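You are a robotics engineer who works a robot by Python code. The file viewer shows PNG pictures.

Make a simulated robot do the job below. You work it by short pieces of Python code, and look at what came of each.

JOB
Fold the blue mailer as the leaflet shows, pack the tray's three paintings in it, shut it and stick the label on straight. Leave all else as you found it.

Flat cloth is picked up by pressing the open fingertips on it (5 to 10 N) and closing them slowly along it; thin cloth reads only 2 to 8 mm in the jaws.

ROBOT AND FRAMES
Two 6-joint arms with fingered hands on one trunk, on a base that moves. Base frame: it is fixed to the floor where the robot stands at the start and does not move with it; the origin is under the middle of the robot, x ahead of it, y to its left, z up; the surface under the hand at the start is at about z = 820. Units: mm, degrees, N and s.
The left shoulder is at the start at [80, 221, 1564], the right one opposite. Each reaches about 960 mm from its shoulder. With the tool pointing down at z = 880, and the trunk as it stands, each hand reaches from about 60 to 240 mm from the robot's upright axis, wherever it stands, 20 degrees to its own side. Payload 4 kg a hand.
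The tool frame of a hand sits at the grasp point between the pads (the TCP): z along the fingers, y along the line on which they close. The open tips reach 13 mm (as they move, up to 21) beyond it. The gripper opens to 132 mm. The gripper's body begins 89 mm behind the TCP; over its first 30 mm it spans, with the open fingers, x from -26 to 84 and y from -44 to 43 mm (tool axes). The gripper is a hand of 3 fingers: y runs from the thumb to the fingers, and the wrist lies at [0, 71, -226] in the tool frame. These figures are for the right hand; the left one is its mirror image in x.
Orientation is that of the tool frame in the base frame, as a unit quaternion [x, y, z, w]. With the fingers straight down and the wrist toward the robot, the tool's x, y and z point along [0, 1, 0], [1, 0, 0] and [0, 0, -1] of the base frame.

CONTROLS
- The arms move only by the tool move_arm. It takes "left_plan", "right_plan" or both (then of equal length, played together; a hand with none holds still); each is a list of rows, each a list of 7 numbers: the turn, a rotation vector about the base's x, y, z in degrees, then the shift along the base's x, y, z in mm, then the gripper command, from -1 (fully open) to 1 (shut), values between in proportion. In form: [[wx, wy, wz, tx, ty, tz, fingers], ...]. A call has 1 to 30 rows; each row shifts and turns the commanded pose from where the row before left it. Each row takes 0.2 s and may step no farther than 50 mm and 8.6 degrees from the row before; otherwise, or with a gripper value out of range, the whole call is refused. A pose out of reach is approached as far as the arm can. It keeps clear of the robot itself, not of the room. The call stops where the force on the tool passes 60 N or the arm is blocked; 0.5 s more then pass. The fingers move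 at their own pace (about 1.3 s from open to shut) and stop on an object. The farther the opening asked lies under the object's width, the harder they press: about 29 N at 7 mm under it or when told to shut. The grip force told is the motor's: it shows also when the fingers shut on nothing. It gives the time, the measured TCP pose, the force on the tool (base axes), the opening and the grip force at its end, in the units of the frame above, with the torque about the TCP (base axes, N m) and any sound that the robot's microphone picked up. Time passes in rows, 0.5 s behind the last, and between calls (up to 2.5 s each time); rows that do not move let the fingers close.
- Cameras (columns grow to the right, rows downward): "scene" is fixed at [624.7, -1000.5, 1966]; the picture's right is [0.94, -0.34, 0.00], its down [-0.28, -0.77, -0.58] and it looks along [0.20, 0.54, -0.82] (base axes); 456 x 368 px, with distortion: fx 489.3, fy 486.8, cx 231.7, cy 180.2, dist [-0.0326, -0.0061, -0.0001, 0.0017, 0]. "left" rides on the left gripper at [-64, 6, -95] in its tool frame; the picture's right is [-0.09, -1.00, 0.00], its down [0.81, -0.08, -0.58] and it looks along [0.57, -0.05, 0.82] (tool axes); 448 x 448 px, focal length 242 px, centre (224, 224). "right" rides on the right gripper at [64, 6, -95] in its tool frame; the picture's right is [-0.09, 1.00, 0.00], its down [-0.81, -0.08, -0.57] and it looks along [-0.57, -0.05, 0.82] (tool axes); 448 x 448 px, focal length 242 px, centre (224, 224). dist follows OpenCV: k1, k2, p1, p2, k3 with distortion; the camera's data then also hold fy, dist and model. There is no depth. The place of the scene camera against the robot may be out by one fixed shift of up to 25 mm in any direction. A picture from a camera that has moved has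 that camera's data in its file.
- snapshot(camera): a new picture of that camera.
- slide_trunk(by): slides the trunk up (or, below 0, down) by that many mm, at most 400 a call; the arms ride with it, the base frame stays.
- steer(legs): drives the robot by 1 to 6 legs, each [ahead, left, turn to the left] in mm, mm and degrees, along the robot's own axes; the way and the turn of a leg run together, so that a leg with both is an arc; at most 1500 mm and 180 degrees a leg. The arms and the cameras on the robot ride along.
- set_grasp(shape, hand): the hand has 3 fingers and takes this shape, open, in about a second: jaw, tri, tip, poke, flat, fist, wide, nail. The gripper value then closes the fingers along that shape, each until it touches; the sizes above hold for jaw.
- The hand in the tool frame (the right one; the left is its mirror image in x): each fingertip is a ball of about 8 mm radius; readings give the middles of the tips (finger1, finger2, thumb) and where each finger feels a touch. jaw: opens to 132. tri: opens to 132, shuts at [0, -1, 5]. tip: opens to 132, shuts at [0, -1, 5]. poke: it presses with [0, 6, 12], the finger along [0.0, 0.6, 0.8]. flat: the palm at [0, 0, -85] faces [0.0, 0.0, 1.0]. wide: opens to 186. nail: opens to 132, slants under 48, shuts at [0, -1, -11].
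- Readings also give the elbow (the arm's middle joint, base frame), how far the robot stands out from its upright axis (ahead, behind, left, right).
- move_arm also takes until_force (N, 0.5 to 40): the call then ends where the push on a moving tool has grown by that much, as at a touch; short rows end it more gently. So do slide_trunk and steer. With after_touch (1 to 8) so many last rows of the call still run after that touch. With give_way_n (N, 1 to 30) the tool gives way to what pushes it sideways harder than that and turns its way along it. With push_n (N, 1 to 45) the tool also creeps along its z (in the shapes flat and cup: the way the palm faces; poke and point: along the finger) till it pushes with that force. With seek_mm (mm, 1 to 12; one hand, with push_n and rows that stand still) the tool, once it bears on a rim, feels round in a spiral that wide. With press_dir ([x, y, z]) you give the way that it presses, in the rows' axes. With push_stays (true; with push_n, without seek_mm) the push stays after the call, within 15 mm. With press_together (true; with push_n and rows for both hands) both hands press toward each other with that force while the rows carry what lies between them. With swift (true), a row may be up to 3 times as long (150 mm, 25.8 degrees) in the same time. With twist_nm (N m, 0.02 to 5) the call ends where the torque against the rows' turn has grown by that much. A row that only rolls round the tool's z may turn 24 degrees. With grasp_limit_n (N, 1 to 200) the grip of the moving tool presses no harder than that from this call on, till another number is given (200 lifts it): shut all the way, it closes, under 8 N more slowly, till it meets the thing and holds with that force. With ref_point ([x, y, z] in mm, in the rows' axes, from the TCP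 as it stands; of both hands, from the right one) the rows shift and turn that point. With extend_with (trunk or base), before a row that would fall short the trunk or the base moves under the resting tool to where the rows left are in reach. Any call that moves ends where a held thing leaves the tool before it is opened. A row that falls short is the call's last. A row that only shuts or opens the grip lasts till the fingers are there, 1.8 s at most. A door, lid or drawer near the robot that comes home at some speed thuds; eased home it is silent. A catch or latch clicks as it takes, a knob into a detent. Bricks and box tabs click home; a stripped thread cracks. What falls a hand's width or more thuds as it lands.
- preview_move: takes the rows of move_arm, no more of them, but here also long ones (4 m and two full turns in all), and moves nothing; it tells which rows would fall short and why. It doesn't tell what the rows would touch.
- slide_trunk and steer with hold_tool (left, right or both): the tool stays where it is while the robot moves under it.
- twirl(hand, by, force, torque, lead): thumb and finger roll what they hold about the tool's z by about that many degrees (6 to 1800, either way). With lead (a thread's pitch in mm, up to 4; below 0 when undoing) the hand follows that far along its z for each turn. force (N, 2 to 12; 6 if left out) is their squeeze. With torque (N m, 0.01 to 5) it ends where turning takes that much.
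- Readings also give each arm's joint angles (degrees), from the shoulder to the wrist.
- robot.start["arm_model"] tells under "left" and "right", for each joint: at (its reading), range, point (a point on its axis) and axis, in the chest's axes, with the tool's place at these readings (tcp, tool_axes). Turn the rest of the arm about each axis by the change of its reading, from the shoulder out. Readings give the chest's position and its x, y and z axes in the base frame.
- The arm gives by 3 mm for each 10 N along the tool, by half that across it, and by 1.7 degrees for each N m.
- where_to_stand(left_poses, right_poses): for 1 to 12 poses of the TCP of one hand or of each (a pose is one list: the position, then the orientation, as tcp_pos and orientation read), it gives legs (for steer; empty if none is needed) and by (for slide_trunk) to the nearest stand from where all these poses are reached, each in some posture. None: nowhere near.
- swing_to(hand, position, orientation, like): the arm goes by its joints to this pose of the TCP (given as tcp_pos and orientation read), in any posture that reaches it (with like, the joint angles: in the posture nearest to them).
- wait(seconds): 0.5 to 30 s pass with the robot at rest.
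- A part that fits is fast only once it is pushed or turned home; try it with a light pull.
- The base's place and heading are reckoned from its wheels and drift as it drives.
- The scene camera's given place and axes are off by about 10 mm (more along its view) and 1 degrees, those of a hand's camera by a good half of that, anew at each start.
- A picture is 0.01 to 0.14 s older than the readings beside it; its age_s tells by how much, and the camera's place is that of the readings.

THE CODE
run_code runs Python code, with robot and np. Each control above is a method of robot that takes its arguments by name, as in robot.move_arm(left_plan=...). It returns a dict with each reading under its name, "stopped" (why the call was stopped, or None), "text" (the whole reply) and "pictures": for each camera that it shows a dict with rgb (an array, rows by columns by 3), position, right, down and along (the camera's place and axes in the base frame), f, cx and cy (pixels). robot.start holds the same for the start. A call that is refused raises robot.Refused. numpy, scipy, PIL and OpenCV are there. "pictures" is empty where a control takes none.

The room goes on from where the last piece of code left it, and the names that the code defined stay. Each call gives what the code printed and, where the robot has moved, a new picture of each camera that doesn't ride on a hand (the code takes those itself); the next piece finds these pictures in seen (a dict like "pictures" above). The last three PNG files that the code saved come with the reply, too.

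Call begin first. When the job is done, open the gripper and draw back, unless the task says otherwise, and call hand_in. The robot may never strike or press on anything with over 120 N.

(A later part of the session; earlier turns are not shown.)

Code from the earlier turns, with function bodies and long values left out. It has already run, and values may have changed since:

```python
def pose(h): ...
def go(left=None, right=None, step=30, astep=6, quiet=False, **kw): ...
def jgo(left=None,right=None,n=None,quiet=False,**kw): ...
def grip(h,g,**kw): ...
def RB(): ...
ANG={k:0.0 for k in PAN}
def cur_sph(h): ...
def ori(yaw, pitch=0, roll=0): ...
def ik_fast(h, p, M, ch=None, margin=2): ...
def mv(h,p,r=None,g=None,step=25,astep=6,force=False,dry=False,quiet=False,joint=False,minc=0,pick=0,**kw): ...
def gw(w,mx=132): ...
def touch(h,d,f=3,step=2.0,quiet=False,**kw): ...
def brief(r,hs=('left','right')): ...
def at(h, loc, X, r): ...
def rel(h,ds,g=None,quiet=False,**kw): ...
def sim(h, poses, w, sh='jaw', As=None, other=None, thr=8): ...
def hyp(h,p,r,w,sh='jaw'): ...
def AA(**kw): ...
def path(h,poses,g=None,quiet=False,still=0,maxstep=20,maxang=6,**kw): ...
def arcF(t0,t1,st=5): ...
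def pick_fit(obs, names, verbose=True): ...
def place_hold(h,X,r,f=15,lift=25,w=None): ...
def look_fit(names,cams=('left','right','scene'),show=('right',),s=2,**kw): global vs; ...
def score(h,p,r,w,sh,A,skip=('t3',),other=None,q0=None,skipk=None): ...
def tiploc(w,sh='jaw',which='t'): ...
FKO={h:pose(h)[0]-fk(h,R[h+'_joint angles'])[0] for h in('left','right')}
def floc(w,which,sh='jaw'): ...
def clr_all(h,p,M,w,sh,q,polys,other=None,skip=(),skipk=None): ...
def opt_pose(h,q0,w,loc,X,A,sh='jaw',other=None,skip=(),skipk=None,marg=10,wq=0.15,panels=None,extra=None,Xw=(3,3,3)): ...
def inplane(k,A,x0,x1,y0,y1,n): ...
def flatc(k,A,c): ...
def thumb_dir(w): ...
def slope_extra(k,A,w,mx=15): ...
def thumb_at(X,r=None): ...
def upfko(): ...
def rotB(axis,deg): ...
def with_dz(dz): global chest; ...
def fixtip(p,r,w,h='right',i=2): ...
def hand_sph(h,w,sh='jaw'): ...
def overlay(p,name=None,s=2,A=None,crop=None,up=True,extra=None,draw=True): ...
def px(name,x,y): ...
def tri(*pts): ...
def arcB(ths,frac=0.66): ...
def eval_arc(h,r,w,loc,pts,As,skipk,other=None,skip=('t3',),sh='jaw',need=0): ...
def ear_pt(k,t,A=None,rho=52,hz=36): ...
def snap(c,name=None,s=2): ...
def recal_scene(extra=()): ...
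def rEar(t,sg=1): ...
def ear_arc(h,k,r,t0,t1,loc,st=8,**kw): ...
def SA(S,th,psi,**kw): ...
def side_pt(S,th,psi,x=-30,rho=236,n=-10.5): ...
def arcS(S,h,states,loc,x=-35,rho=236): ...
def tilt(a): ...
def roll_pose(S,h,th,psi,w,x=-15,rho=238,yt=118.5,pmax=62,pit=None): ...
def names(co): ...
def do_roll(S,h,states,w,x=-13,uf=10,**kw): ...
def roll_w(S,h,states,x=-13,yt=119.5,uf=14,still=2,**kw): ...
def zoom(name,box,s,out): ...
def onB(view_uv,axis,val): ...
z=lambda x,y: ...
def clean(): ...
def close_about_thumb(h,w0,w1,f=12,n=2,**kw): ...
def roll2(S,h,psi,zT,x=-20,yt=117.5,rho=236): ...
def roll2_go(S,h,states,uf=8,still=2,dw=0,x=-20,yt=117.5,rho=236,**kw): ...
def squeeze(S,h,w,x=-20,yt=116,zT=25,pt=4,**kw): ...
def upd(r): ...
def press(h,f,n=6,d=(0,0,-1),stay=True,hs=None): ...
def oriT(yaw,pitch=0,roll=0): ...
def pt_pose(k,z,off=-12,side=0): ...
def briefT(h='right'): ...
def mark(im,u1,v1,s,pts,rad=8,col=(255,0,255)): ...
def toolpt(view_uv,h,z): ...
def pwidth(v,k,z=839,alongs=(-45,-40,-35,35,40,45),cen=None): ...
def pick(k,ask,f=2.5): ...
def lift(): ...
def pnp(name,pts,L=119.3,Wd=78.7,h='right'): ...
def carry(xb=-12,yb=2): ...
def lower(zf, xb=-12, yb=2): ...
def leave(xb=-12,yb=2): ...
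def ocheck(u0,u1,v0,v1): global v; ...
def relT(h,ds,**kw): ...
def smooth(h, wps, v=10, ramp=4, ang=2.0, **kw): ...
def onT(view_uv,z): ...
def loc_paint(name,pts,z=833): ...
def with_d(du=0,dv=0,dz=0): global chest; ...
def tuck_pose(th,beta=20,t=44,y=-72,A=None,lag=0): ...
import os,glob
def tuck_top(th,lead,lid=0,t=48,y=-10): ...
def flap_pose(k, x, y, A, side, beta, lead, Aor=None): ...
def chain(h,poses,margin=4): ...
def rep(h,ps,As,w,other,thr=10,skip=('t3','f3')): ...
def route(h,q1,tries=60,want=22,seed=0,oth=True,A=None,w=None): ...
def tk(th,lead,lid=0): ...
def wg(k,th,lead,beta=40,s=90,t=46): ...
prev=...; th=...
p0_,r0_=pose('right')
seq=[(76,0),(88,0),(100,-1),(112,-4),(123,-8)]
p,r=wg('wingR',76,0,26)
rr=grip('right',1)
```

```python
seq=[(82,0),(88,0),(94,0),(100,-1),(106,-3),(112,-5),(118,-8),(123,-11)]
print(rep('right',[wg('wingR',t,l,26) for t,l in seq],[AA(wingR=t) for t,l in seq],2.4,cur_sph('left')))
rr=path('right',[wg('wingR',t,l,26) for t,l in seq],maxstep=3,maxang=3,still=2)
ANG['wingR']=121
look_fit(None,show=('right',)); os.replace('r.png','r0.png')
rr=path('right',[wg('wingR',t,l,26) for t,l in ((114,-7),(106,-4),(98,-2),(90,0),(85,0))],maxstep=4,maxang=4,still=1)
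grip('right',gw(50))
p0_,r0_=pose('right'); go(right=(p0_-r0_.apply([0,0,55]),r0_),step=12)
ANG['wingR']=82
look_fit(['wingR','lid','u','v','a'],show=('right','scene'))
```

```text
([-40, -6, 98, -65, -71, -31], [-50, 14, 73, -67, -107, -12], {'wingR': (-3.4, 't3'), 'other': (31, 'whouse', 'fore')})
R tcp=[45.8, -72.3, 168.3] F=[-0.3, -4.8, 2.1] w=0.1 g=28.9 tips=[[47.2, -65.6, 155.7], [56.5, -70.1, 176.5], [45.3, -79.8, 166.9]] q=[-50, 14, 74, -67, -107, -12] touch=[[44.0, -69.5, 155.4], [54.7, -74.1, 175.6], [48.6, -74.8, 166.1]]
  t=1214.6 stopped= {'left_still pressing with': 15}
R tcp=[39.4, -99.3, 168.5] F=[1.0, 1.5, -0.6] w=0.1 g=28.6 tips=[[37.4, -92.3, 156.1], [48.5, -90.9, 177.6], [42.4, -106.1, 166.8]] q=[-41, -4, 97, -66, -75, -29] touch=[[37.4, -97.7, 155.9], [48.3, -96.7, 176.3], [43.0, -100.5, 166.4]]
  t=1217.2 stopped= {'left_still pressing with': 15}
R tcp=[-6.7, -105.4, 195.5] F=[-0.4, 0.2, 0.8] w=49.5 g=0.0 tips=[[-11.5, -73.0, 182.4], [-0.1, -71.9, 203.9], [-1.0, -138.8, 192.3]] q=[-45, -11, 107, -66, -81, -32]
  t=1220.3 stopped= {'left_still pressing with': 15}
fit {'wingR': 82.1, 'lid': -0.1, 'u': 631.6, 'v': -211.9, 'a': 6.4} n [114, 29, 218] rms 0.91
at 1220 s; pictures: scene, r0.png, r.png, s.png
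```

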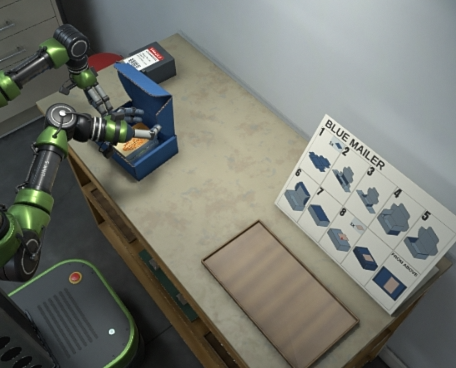

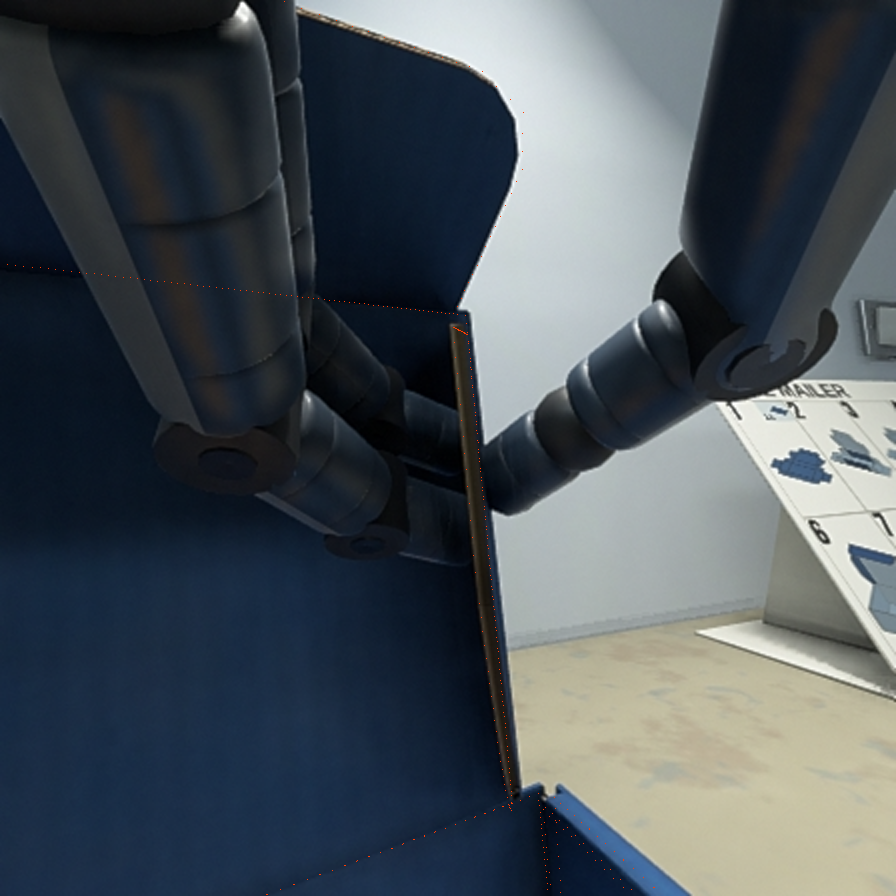

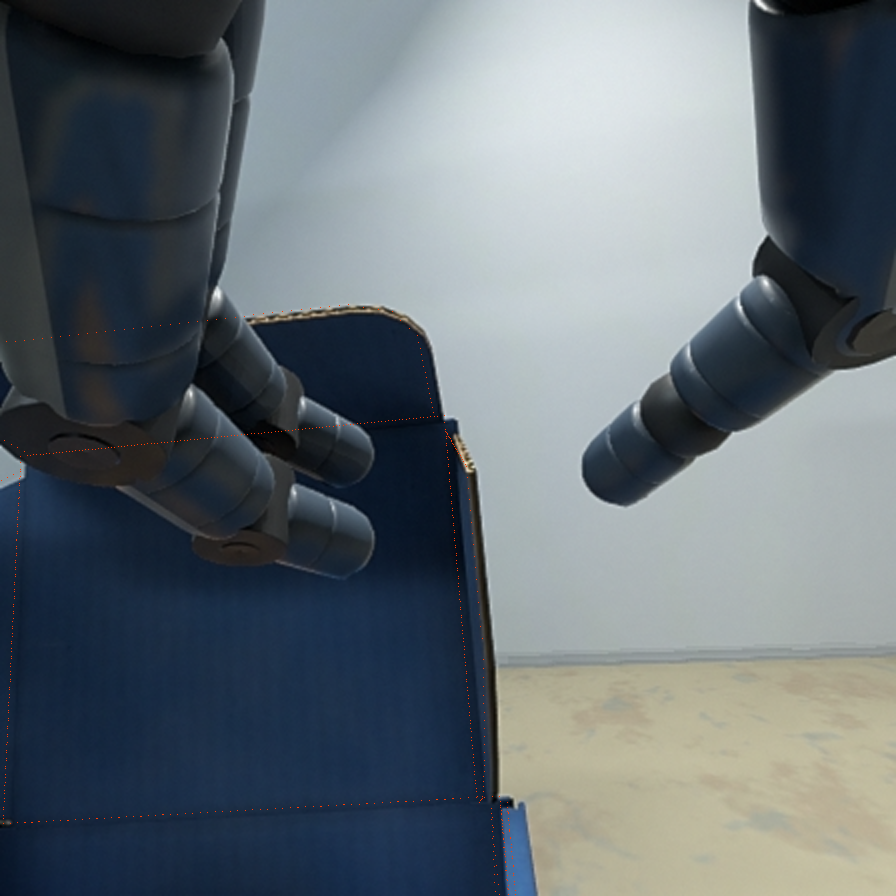

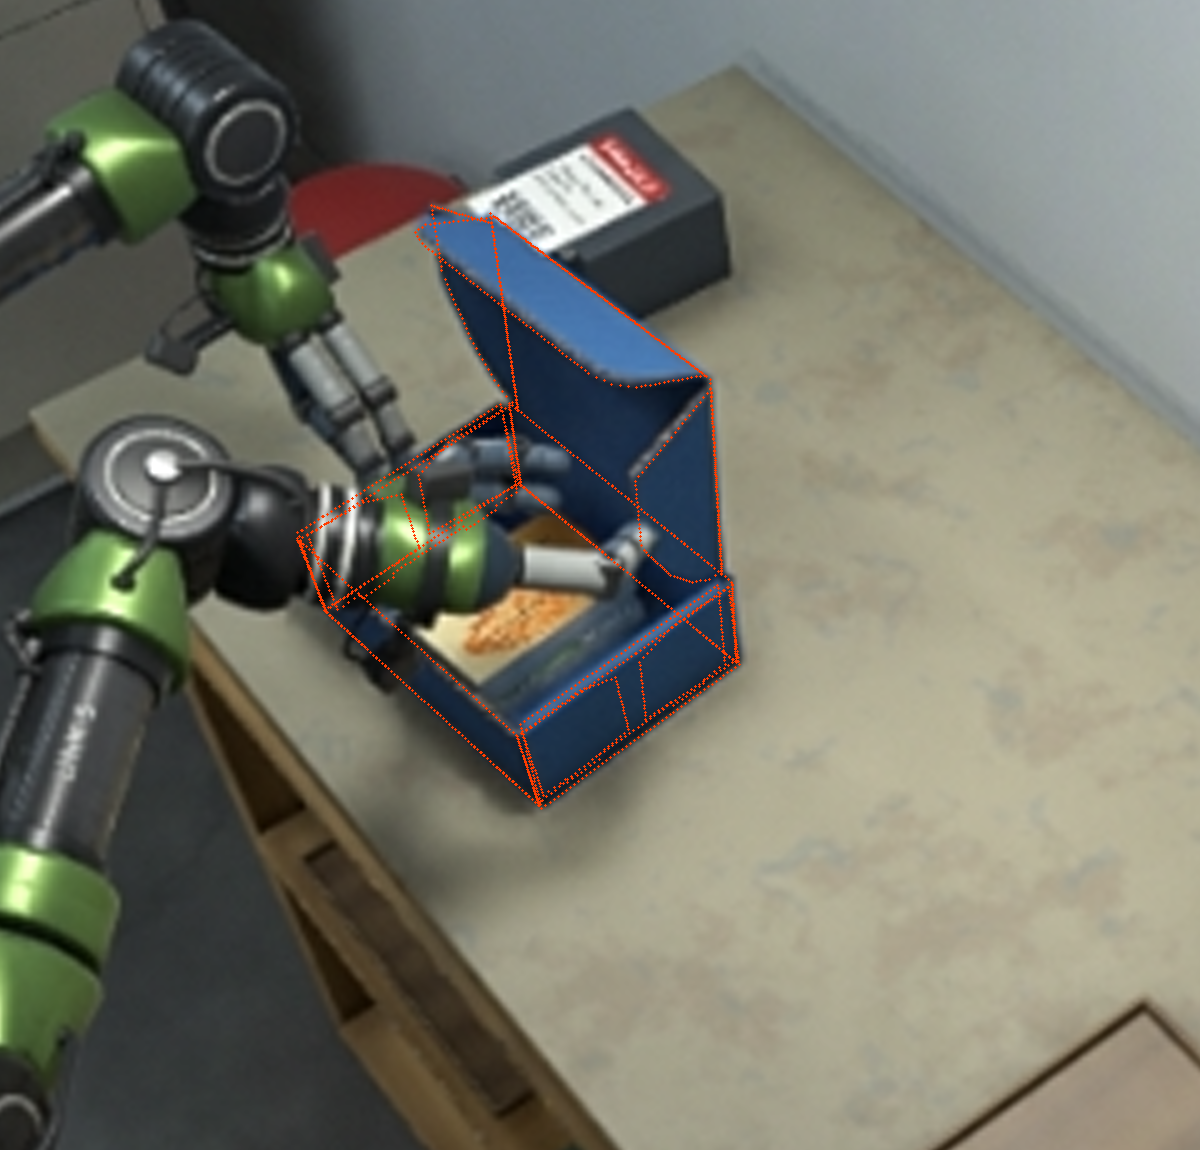

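```python
pa=snap('left')
rel('left',[[0,0,2]]*4+[[0,0,0]]*3)
pb=snap('left')
touch('left',[0,0,-12],2,1.0)
press('left',20,6)
rel('left',[[0,0,3]]*8)
rH2=ori(90,35); pH2=at('right',floc(10,'f'),[-15,-104.5,74.5+8],rH2)
ths=np.linspace(0,123,14)
for dv in (0,50,100,150):
    with_d(0,dv,0); oth=hyp('right',pH2,rH2,10)
    for b0,b1 in ((40,26),(32,32),(26,26)):
        for l0 in (8,15,22):
            As=[AA(wingL=t) for t in ths]
            ps=[wg('wingL',A['wingL'],l0+(-11-l0)*A['wingL']/123,b0+(b1-b0)*A['wingL']/123) for A in As]
            o=rep('left',ps,As,2.4,oth)
            if o: print(dv,b0,b1,l0,o)
with_d()
```

```text
L tcp=[-14.0, 117.2, 81.0] F=[0.3, -0.3, 0.4] w=9.9 g=0.1 tips=[[-26.5, 104.4, 83.3], [-2.6, 104.1, 83.6], [-14.0, 126.6, 69.2]] q=[6, 1, 95, -5, -96, -91]
  t=1221.8 stopped= 
L tcp=[-14.4, 115.9, 80.8] F=[-0.8, 0.0, 0.4] w=9.9 g=0.1 tips=[[-26.6, 103.4, 83.3], [-2.7, 102.3, 83.9], [-14.4, 125.3, 69.0]] q=[6, 1, 95, -5, -96, -91] touch=[None, [-2.8, 100.9, 76.3], None]
  t=1223.1 stopped=stopped in row 4 (left hand): the force on the tool changed by as much as was asked; the c 
L tcp=[-14.6, 117.3, 76.4] F=[-0.9, 1.4, 16.4] w=9.7 g=0.1 tips=[[-26.6, 103.1, 80.4], [-3.1, 100.6, 80.5], [-14.5, 126.6, 64.4]] q=[7, 1, 94, -4, -95, -92] touch=[[-26.5, 102.6, 74.1], [-3.3, 102.0, 74.6], None]
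  t=1225.0 stopped= {'left_still pressing with': 20}
L tcp=[-14.3, 115.1, 93.6] F=[0.2, -0.4, -0.3] w=9.3 g=0.1 tips=[[-25.7, 102.3, 96.9], [-2.4, 101.8, 97.2], [-14.3, 124.4, 81.7]] q=[6, 0, 98, -5, -98, -91]
  t=1227.0 stopped= 
0 40 26 22 ([21, -1, 99, 37, -53, -162], [-35, 1, 90, -68, -107, -15], {'wingL': (-4.8, 'f3')})
at 1227 s; pictures: scene
```

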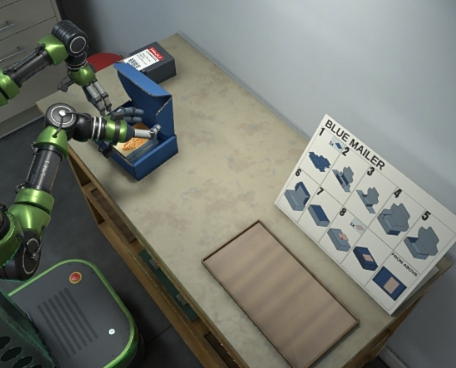

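```python
seqL=[(13,9,40),(20,5,40),(30,3,40),(40,2,40),(50,1,39),(60,0,37),(70,0,35),(80,0,33),(90,0,31),(100,-1,29),(106,-3,28),(112,-5,27),(118,-8,26),(124,-11,26)]
oth=hyp('right',pH2,rH2,10)
print(rep('left',[wg('wingL',*s) for s in seqL],[AA(wingL=s[0]) for s in seqL],2.4,oth))
grip('right',gw(10))
pr=at('right',floc(10,'f'),[-15,-104.5,74.5+8+25],rH2)
q1=ik_fast('right',pr-FKO['right'],rH2.as_matrix())[0]
b=route('right',q1,want=20); print(b)
if b[0]>12:
    for v in b[1]+[q1]: jgo(right=v,quiet=True)
    go(right=(pr,rH2))
    grip('left',gw(50))
    p,r=wg('wingL',*seqL[0]); pre=p-r.apply([0,0,50])
    o=ik_fast('left',pre-FKO['left'],r.as_matrix()); print([q.round() for q in o])
    q1=[q for q in o if q[5]<0][0]
    b=route('left',q1,want=20); print(b)
```

```text
([21, -2, 101, 37, -54, -162], [-35, 2, 89, -68, -108, -15], {'wingL': (-3.6, 't3'), 'other': (33, 'whouse', 'whouse')})
(20.5, [array([-11.15217269, -10.04478457,   0.        , 108.88908174,
       -34.19910064, -98.76767491, -68.1484566 ])], {'wingR': (23.4, 'f3'), 'feR': (25.8, 'f3'), 'sideR': (20.5, 'f3'), 'brR': (20.5, 'f3'), 'inR': (23.6, 'f3'), 'beR': (38.1, 'f3')})
R tcp=[-14.3, -116.1, 102.9] F=[-0.7, 0.4, 0.9] w=10.4 g=0.0 tips=[[-26.2, -102.6, 106.3], [-2.5, -102.9, 106.3], [-15.4, -125.5, 91.5]] q=[-15, 9, 89, -5, -99, -83]
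  t=1233.4 stopped= 
[array([  27.,   -2.,    0.,  106.,   39.,  -62., -164.]), array([  27.,   -2.,    0.,  106., -141.,   62.,   16.])]
(28.0, [array([  35.90133187,  -10.25818153,    0.        ,  112.90450547,
         18.16320628,  -88.69583103, -138.28348666])], {'feL': (36.7, 'f3'), 'sideL': (32.5, 't3'), 'brL': (32.5, 't3'), 'inL': (32.7, 'f3'), 'wingL': (28.0, 't3')})
at 1234 s; pictures: scene
```

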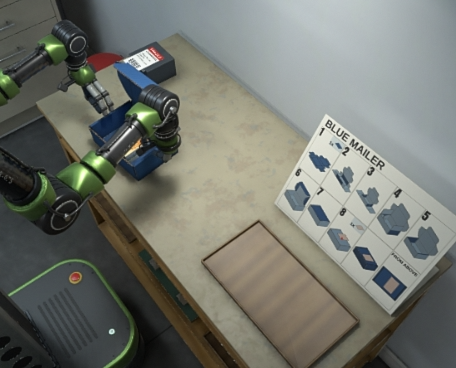

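```python
for v in b[1]+[q1]: jgo(left=v,quiet=True)
go(left=(pre,r))
look_fit(None,show=('left','right'))
```

```text
L tcp=[65.0, 180.8, 200.0] F=[0.3, 0.2, 1.4] w=49.6 g=0.0 tips=[[32.6, 172.1, 188.8], [38.9, 157.0, 208.2], [97.1, 190.7, 195.5]] q=[27, -3, 107, 39, -61, -163]
  t=1238.7 stopped=
at 1239 s; pictures: scene, l.png, r.png
```

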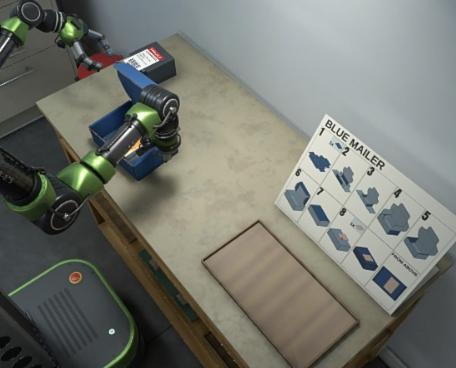

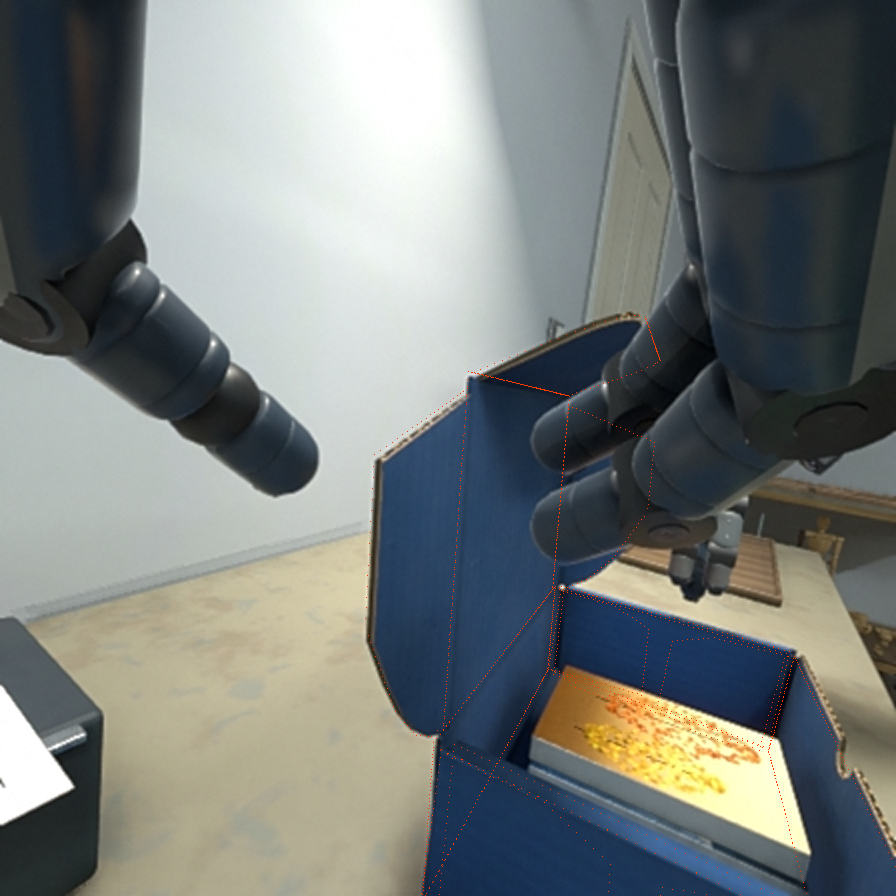

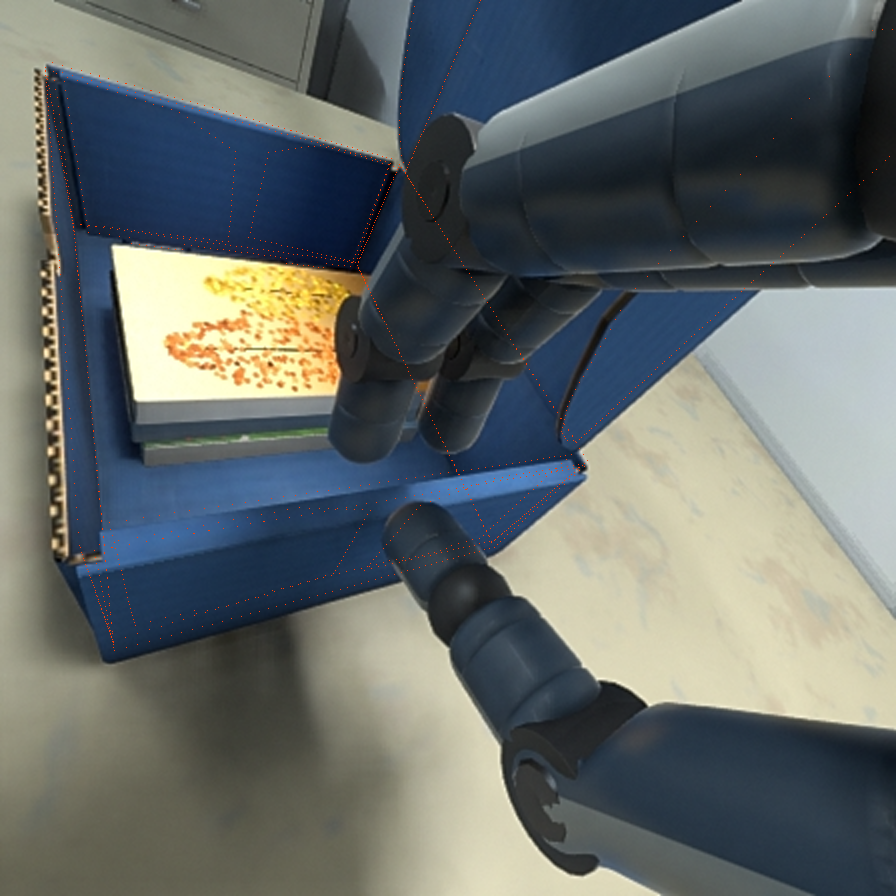

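```python
touch('right',[0,-1.5,-28],3,1.5)
press('right',20,8)
look_fit(None,show=('right',))
```

```text
R tcp=[-15.2, -118.5, 77.7] F=[0.3, -0.9, 1.2] w=10.7 g=0.0 tips=[[-27.1, -105.0, 81.1], [-3.4, -105.2, 81.1], [-16.3, -127.8, 66.3]] q=[-14, 9, 85, -5, -95, -83] touch=[[-26.6, -104.0, 73.6], [-3.4, -103.4, 72.7], None]
  t=1243.2 stopped=stopped in row 19 (right hand): the force on the tool changed by as much as was asked; the 
R tcp=[-14.8, -117.7, 76.8] F=[-2.1, -1.3, 16.4] w=10.8 g=0.1 tips=[[-26.8, -103.5, 81.5], [-2.9, -104.1, 81.5], [-15.8, -126.8, 65.2]] q=[-14, 9, 84, -4, -93, -83] touch=[[-27.2, -102.2, 74.2], [-3.9, -101.9, 73.9], None]
  t=1245.3 stopped= {'right_still pressing with': 20}
at 1245 s; pictures: scene, r.png
```

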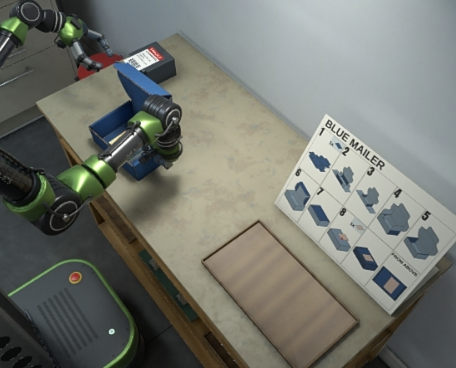

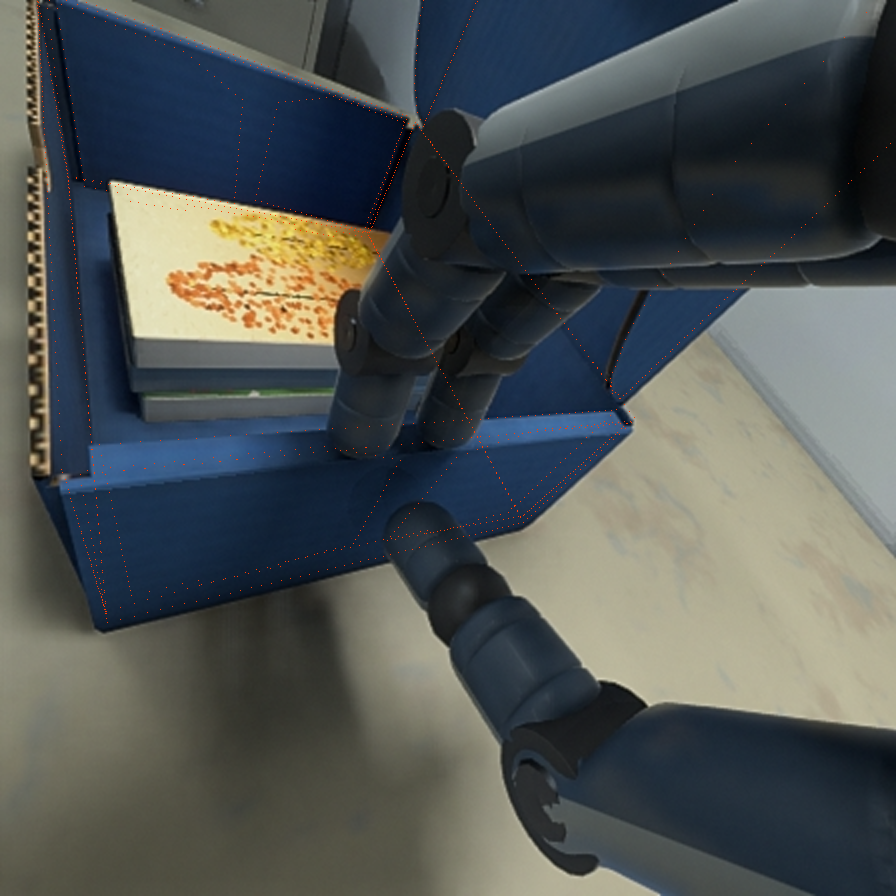

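```python
p,r=wg('wingL',*seqL[0])
go(left=(p,r),step=10)
grip('left',gw(24)); grip('left',gw(10)); rr=grip('left',1); brief(rr)
for a_,b_ in ((1,3),(3,6)):
    rr=path('left',[wg('wingL',*s) for s in seqL[a_:b_]],maxstep=4,maxang=4,still=1)
    if rr['stopped'] or np.linalg.norm(rr['left_force'])>15: break
ANG['wingL']=60
look_fit(None,show=('left','scene'))
```

```text
L tcp=[75.2, 144.3, 170.1] F=[-1.2, 0.8, -0.2] w=49.6 g=0.1 tips=[[42.8, 135.6, 158.9], [49.1, 120.5, 178.3], [107.2, 154.2, 165.6]] q=[21, -3, 102, 37, -53, -162]
  t=1247.5 stopped= {'right_still pressing with': 20}
L tcp=[77.0, 143.5, 168.1] F=[0.3, -1.0, 0.2] w=7.3 g=28.6 tips=[[70.5, 146.8, 157.8], [72.5, 130.6, 174.4], [84.7, 145.2, 166.9]] q=[20, -2, 101, 37, -53, -162] touch=[[74.9, 148.1, 157.7], [78.0, 132.0, 173.9], [78.5, 144.5, 167.2]]
R tcp=[-14.6, -117.8, 77.0] F=[-3.1, 0.7, 20.5] w=10.0 g=0.0 tips=[[-25.9, -104.1, 80.9], [-2.9, -104.3, 80.4], [-15.6, -126.9, 65.4]] q=[-14, 9, 84, -4, -94, -83] touch=[[-26.4, -103.6, 73.6], [-3.1, -103.1, 75.1], None]
  t=1252.0 stopped= {'right_still pressing with': 20}
L tcp=[63.9, 141.2, 167.8] F=[1.8, -0.6, 0.7] w=6.9 g=29.0 tips=[[56.8, 143.2, 157.6], [61.9, 127.6, 174.0], [71.1, 144.2, 166.6]] q=[17, -8, 108, 23, -47, -145] touch=[[61.0, 145.8, 157.7], [67.5, 130.8, 174.2], [66.2, 142.4, 166.7]]
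  t=1253.9 stopped= {'right_still pressing with': 20}
L tcp=[45.0, 123.2, 168.5] F=[-0.5, 4.2, 2.0] w=6.8 g=28.7 tips=[[37.4, 121.5, 158.5], [50.9, 112.9, 175.9], [50.1, 129.2, 167.6]] q=[-2, -18, 115, -32, -45, -80] touch=[[40.8, 125.0, 158.0], [53.2, 116.1, 174.7], [46.3, 124.4, 167.8]]
  t=1256.2 stopped= {'right_still pressing with': 20}
at 1256 s; pictures: scene, l.png, s.png
```

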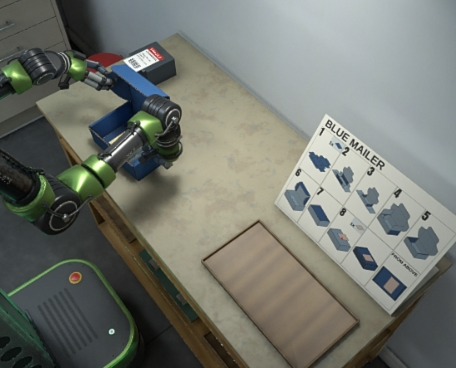

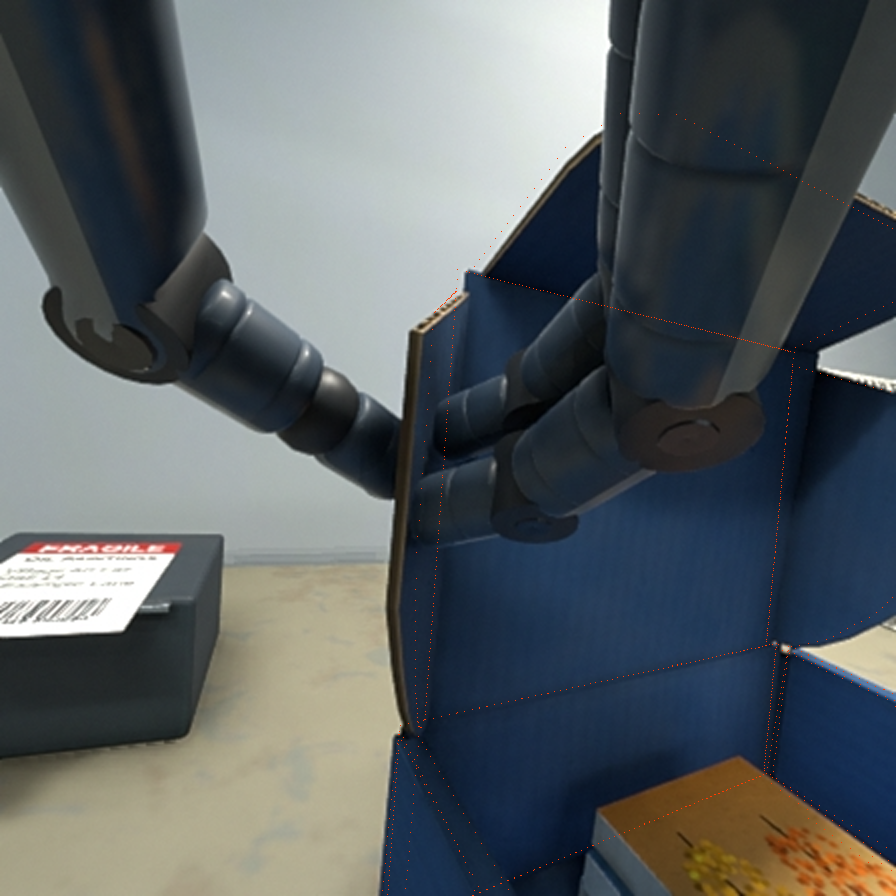

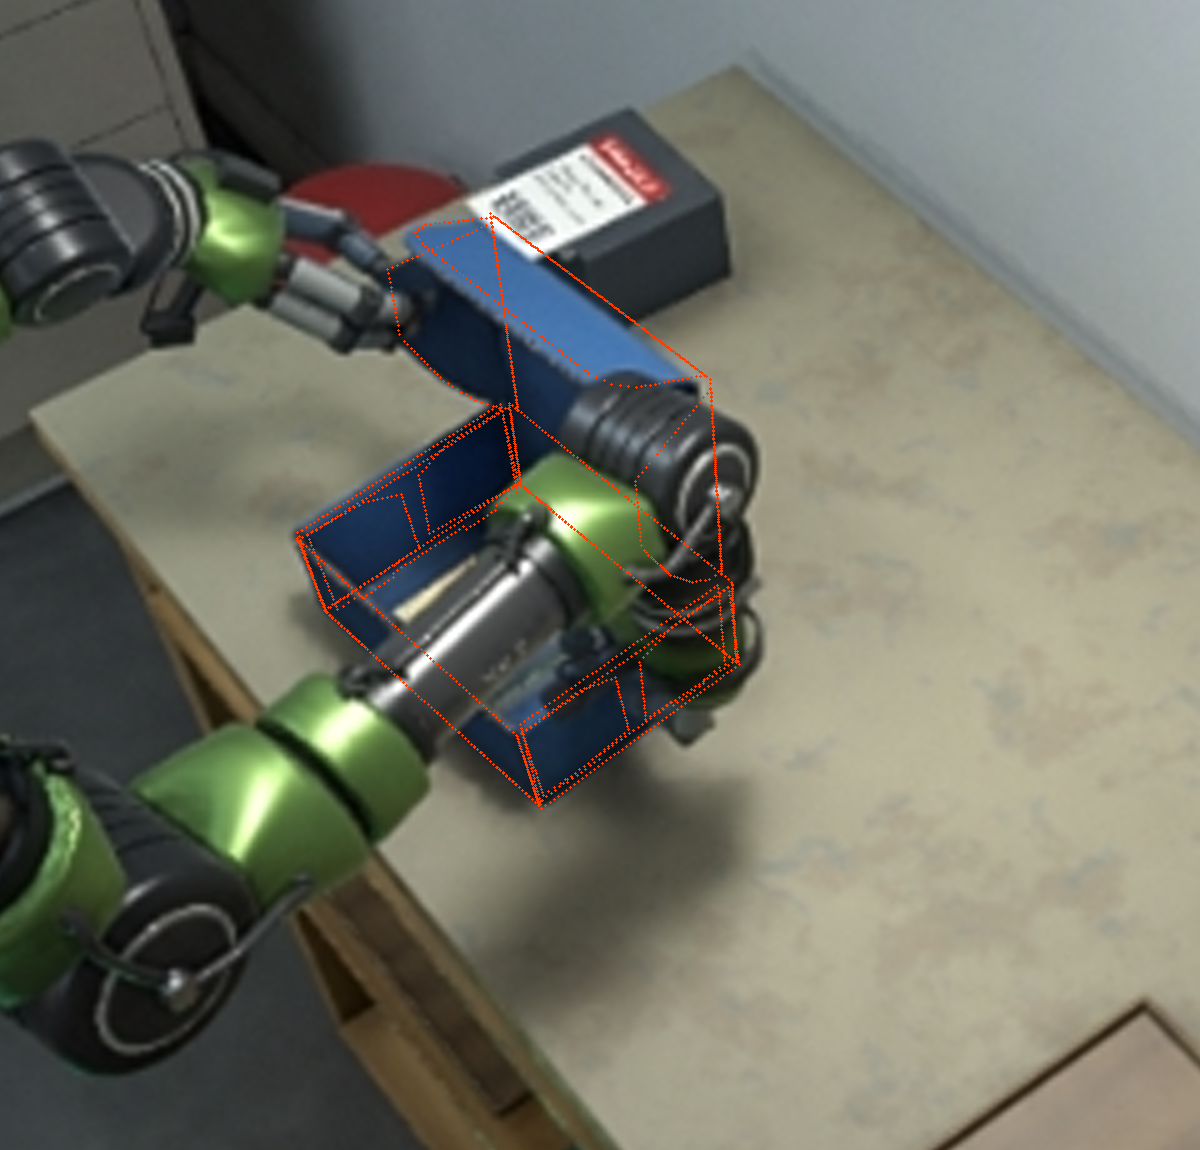

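```python
dx=RB().apply([3,0,0])
def wl(s): 
    p,r=wg('wingL',*s); return p+dx,r
for a_,b_ in ((6,9),(9,12),(12,14)):
    rr=path('left',[wl(s) for s in seqL[a_:b_]],maxstep=4,maxang=3.5,still=1)
    if rr['stopped'] or np.linalg.norm(rr['left_force'])>15: break
ANG['wingL']=121
look_fit(None,show=('left',)); os.replace('l.png','l2.png')
if not rr['stopped']:
    rr=path('left',[wl((t,l,26)) for t,l in ((114,-7),(106,-4),(98,-2),(90,0),(85,0))],maxstep=4,maxang=4,still=1)
    grip('left',gw(50))
    p0_,r0_=pose('left'); go(left=(p0_-r0_.apply([0,0,55]),r0_),step=12)
    ANG['wingL']=82
    look_fit(['wingL','wingR','lid','u','v','a'],show=('left','scene'))
```

```text
L tcp=[38.7, 95.0, 168.9] F=[-2.1, 1.9, 2.0] w=6.4 g=28.7 tips=[[33.9, 90.1, 158.2], [48.1, 89.4, 176.7], [40.1, 102.8, 168.4]] q=[-26, -12, 106, -63, -83, -33] touch=[[34.8, 95.3, 158.0], [48.7, 94.2, 176.0], [39.1, 97.9, 167.8]]
  t=1258.5 stopped= {'right_still pressing with': 20}
L tcp=[44.1, 77.5, 170.3] F=[-3.1, 2.1, 4.3] w=6.5 g=29.5 tips=[[41.7, 71.9, 159.2], [53.7, 74.4, 179.4], [42.3, 87.0, 170.2]] q=[-34, -2, 94, -68, -102, -19] touch=[[39.6, 76.7, 158.3], [52.0, 80.0, 178.9], [45.5, 81.1, 169.2]]
  t=1260.5 stopped= {'right_still pressing with': 20}
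L tcp=[48.2, 68.4, 168.1] F=[-5.4, 1.2, 9.6] w=6.7 g=29.1 tips=[[47.3, 62.3, 156.4], [57.9, 66.1, 177.4], [46.3, 76.4, 167.0]] q=[-35, 3, 88, -68, -108, -15] touch=[[44.8, 65.4, 156.7], [55.1, 72.0, 176.8], [48.5, 72.0, 166.9]]
  t=1261.9 stopped= {'right_still pressing with': 20}
L tcp=[41.4, 101.4, 168.6] F=[-3.9, -0.5, 6.9] w=7.3 g=28.7 tips=[[37.1, 97.0, 157.3], [49.5, 94.6, 177.3], [43.6, 109.3, 167.4]] q=[-23, -15, 106, -66, -71, -30] touch=[[37.6, 102.0, 158.2], [50.3, 100.1, 176.3], [43.0, 105.2, 168.8]]
  t=1264.9 stopped= {'right_still pressing with': 20}
L tcp=[-3.7, 104.6, 192.1] F=[-0.5, 1.1, 0.1] w=49.9 g=0.1 tips=[[-8.0, 72.5, 178.7], [3.8, 72.2, 200.1], [2.2, 137.9, 189.8]] q=[-28, -22, 115, -66, -76, -30]
  t=1269.6 stopped= {'right_still pressing with': 20}
fit {'wingL': 78.8, 'wingR': 82.1, 'lid': -1.4, 'u': 634.8, 'v': -215.8, 'a': 4.8} n [34, 115, 146] rms 0.91
at 1270 s; pictures: scene, l2.png, l.png, s.png
```

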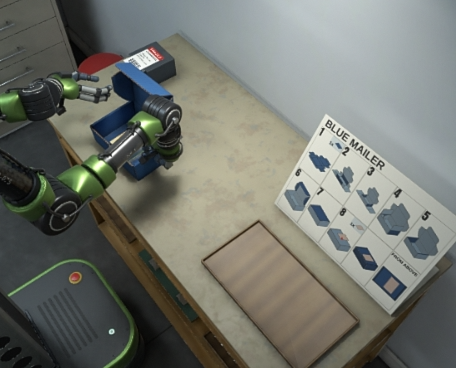

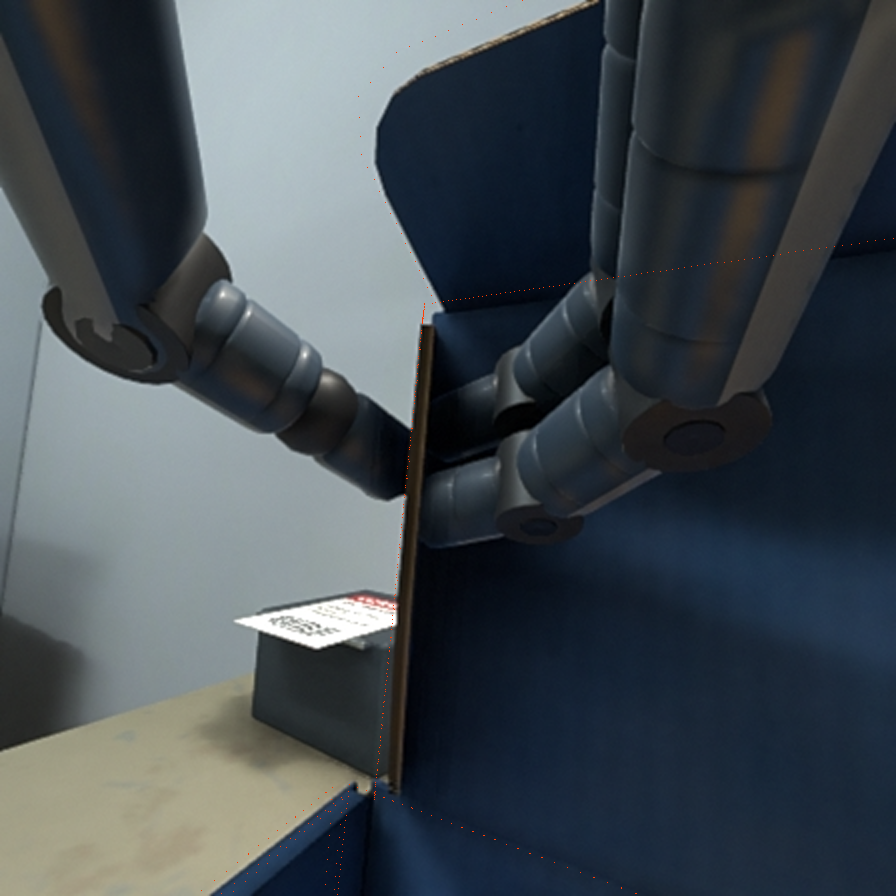

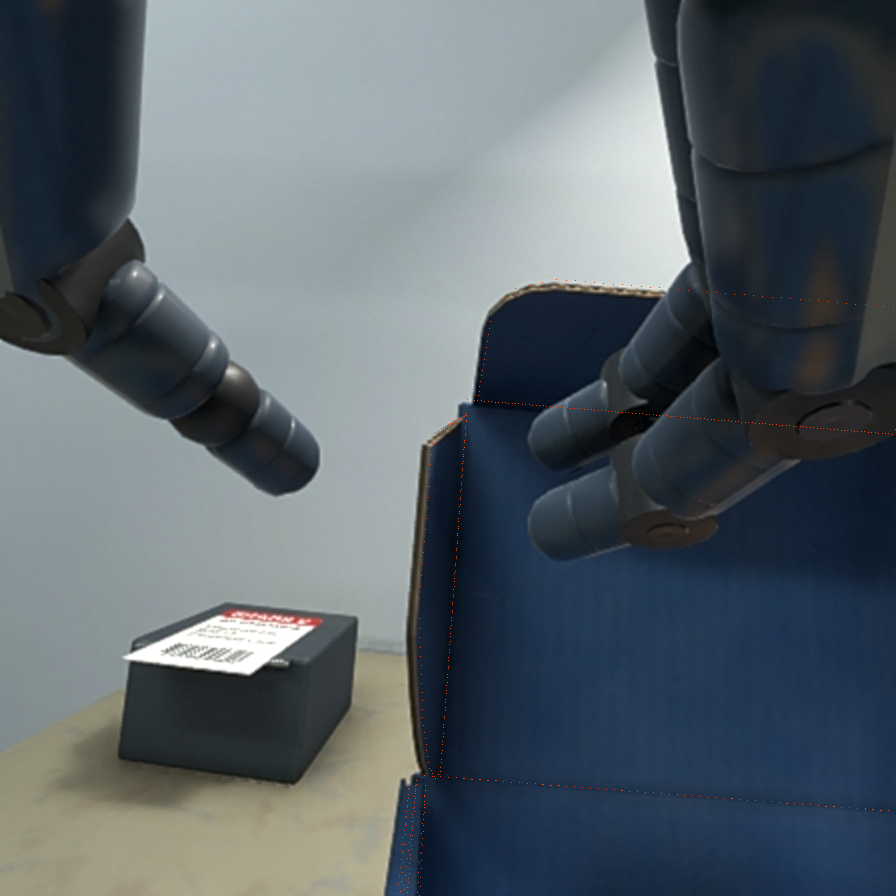

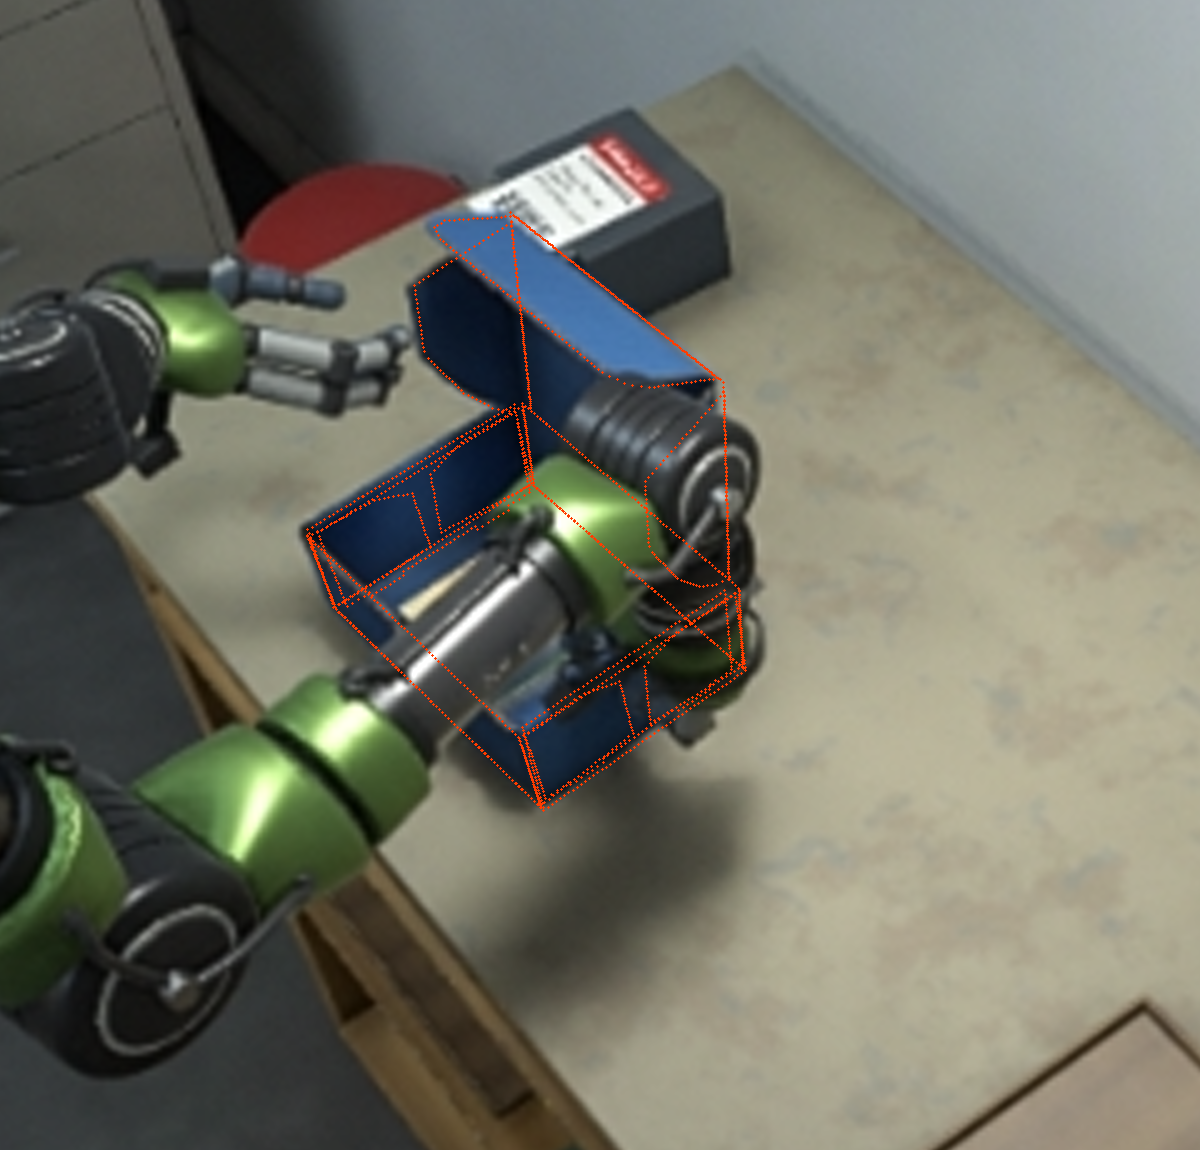

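```python
dx=RB().apply([1,1,0])
p,r=wl((79,0,26))
mv('left',p-r.apply([0,0,45]),r); mv('left',p,r,step=10,minc=-3)
grip('left',gw(20)); rr=grip('left',1); brief(rr,['left'])
seq=[(85,0),(90,0),(95,0),(100,0),(106,-1),(112,-3),(118,-6),(124,-9)]
print(rep('left',[wl((t,l,26)) for t,l in seq],[AA(wingL=t) for t,l in seq],2.4,cur_sph('right')))
rr=path('left',[wl((t,l,26)) for t,l in seq],maxstep=3,maxang=3,still=2)
ANG['wingL']=122
look_fit(None,show=('left',)); os.replace('l.png','l2.png')
if not rr['stopped']:
    rr=path('left',[wl((t,l,26)) for t,l in ((114,-5),(106,-3),(98,-1),(90,0),(85,0))],maxstep=4,maxang=4,still=1)
    grip('left',gw(50))
    p0_,r0_=pose('left'); go(left=(p0_-r0_.apply([0,0,55]),r0_),step=12)
    ANG['wingL']=82
    look_fit(['wingL','wingR','lid','u','v','a'],show=('left','right'))
```

```text
L tcp=[4.9, 114.6, 190.3] F=[0.6, 0.2, -0.6] w=50.0 g=0.1 tips=[[-2.8, 82.9, 177.5], [9.5, 81.8, 198.5], [13.8, 147.1, 187.4]] q=[-20, -23, 117, -61, -64, -38]
  t=1270.6 stopped= {'right_still pressing with': 20}
L tcp=[40.2, 107.2, 169.6] F=[-0.1, 0.2, -0.5] w=50.0 g=0.1 tips=[[32.5, 75.6, 156.8], [44.8, 74.4, 177.8], [49.1, 139.8, 166.7]] q=[-18, -17, 109, -61, -61, -37]
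  t=1272.2 stopped= {'right_still pressing with': 20}
L tcp=[43.7, 107.1, 168.6] F=[0.3, -0.5, 0.2] w=2.2 g=29.5 tips=[[38.8, 101.6, 156.9], [51.5, 98.1, 177.1], [46.6, 113.1, 168.0]] q=[-18, -17, 109, -61, -61, -37] touch=[[41.7, 106.3, 156.7], [52.5, 103.8, 177.4], [46.0, 109.7, 167.3]]
  t=1275.8 stopped= {'right_still pressing with': 20}
([-23, -15, 107, -64, -70, -33], [-34, 5, 86, -68, -109, -16], {'wingL': (-3.0, 't3'), 'other': (24, 'whouse', 'whouse')})
L tcp=[48.7, 72.5, 168.3] F=[-0.5, 3.6, 3.1] w=1.9 g=28.6 tips=[[49.1, 65.8, 154.7], [59.2, 71.5, 176.1], [47.6, 79.1, 168.0]] q=[-35, 4, 87, -68, -109, -16] touch=[[47.6, 69.3, 156.2], [56.3, 76.1, 175.9], [50.4, 75.9, 166.4]]
  t=1279.5 stopped= {'right_still pressing with': 20}
L tcp=[41.1, 99.4, 169.0] F=[0.7, -0.6, 0.3] w=1.9 g=28.9 tips=[[37.8, 92.8, 155.7], [50.0, 92.9, 176.9], [43.5, 105.7, 168.4]] q=[-23, -14, 107, -64, -71, -33] touch=[[37.9, 96.6, 156.7], [50.5, 97.6, 176.3], [44.1, 101.1, 168.4]]
  t=1282.2 stopped= {'right_still pressing with': 20}
L tcp=[-5.0, 105.9, 198.6] F=[0.3, 0.3, 0.1] w=49.6 g=0.1 tips=[[-9.7, 73.0, 186.3], [2.6, 71.8, 206.7], [0.6, 139.7, 196.8]] q=[-27, -21, 117, -64, -76, -34]
  t=1285.2 stopped= {'right_still pressing with': 20}
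fit {'wingL': 87.2, 'wingR': 82.1, 'lid': -2.1, 'u': 634.2, 'v': -216.0, 'a': 4.9} n [44, 116, 144] rms 0.84
at 1285 s; pictures: scene, l2.png, l.png, r.png
```

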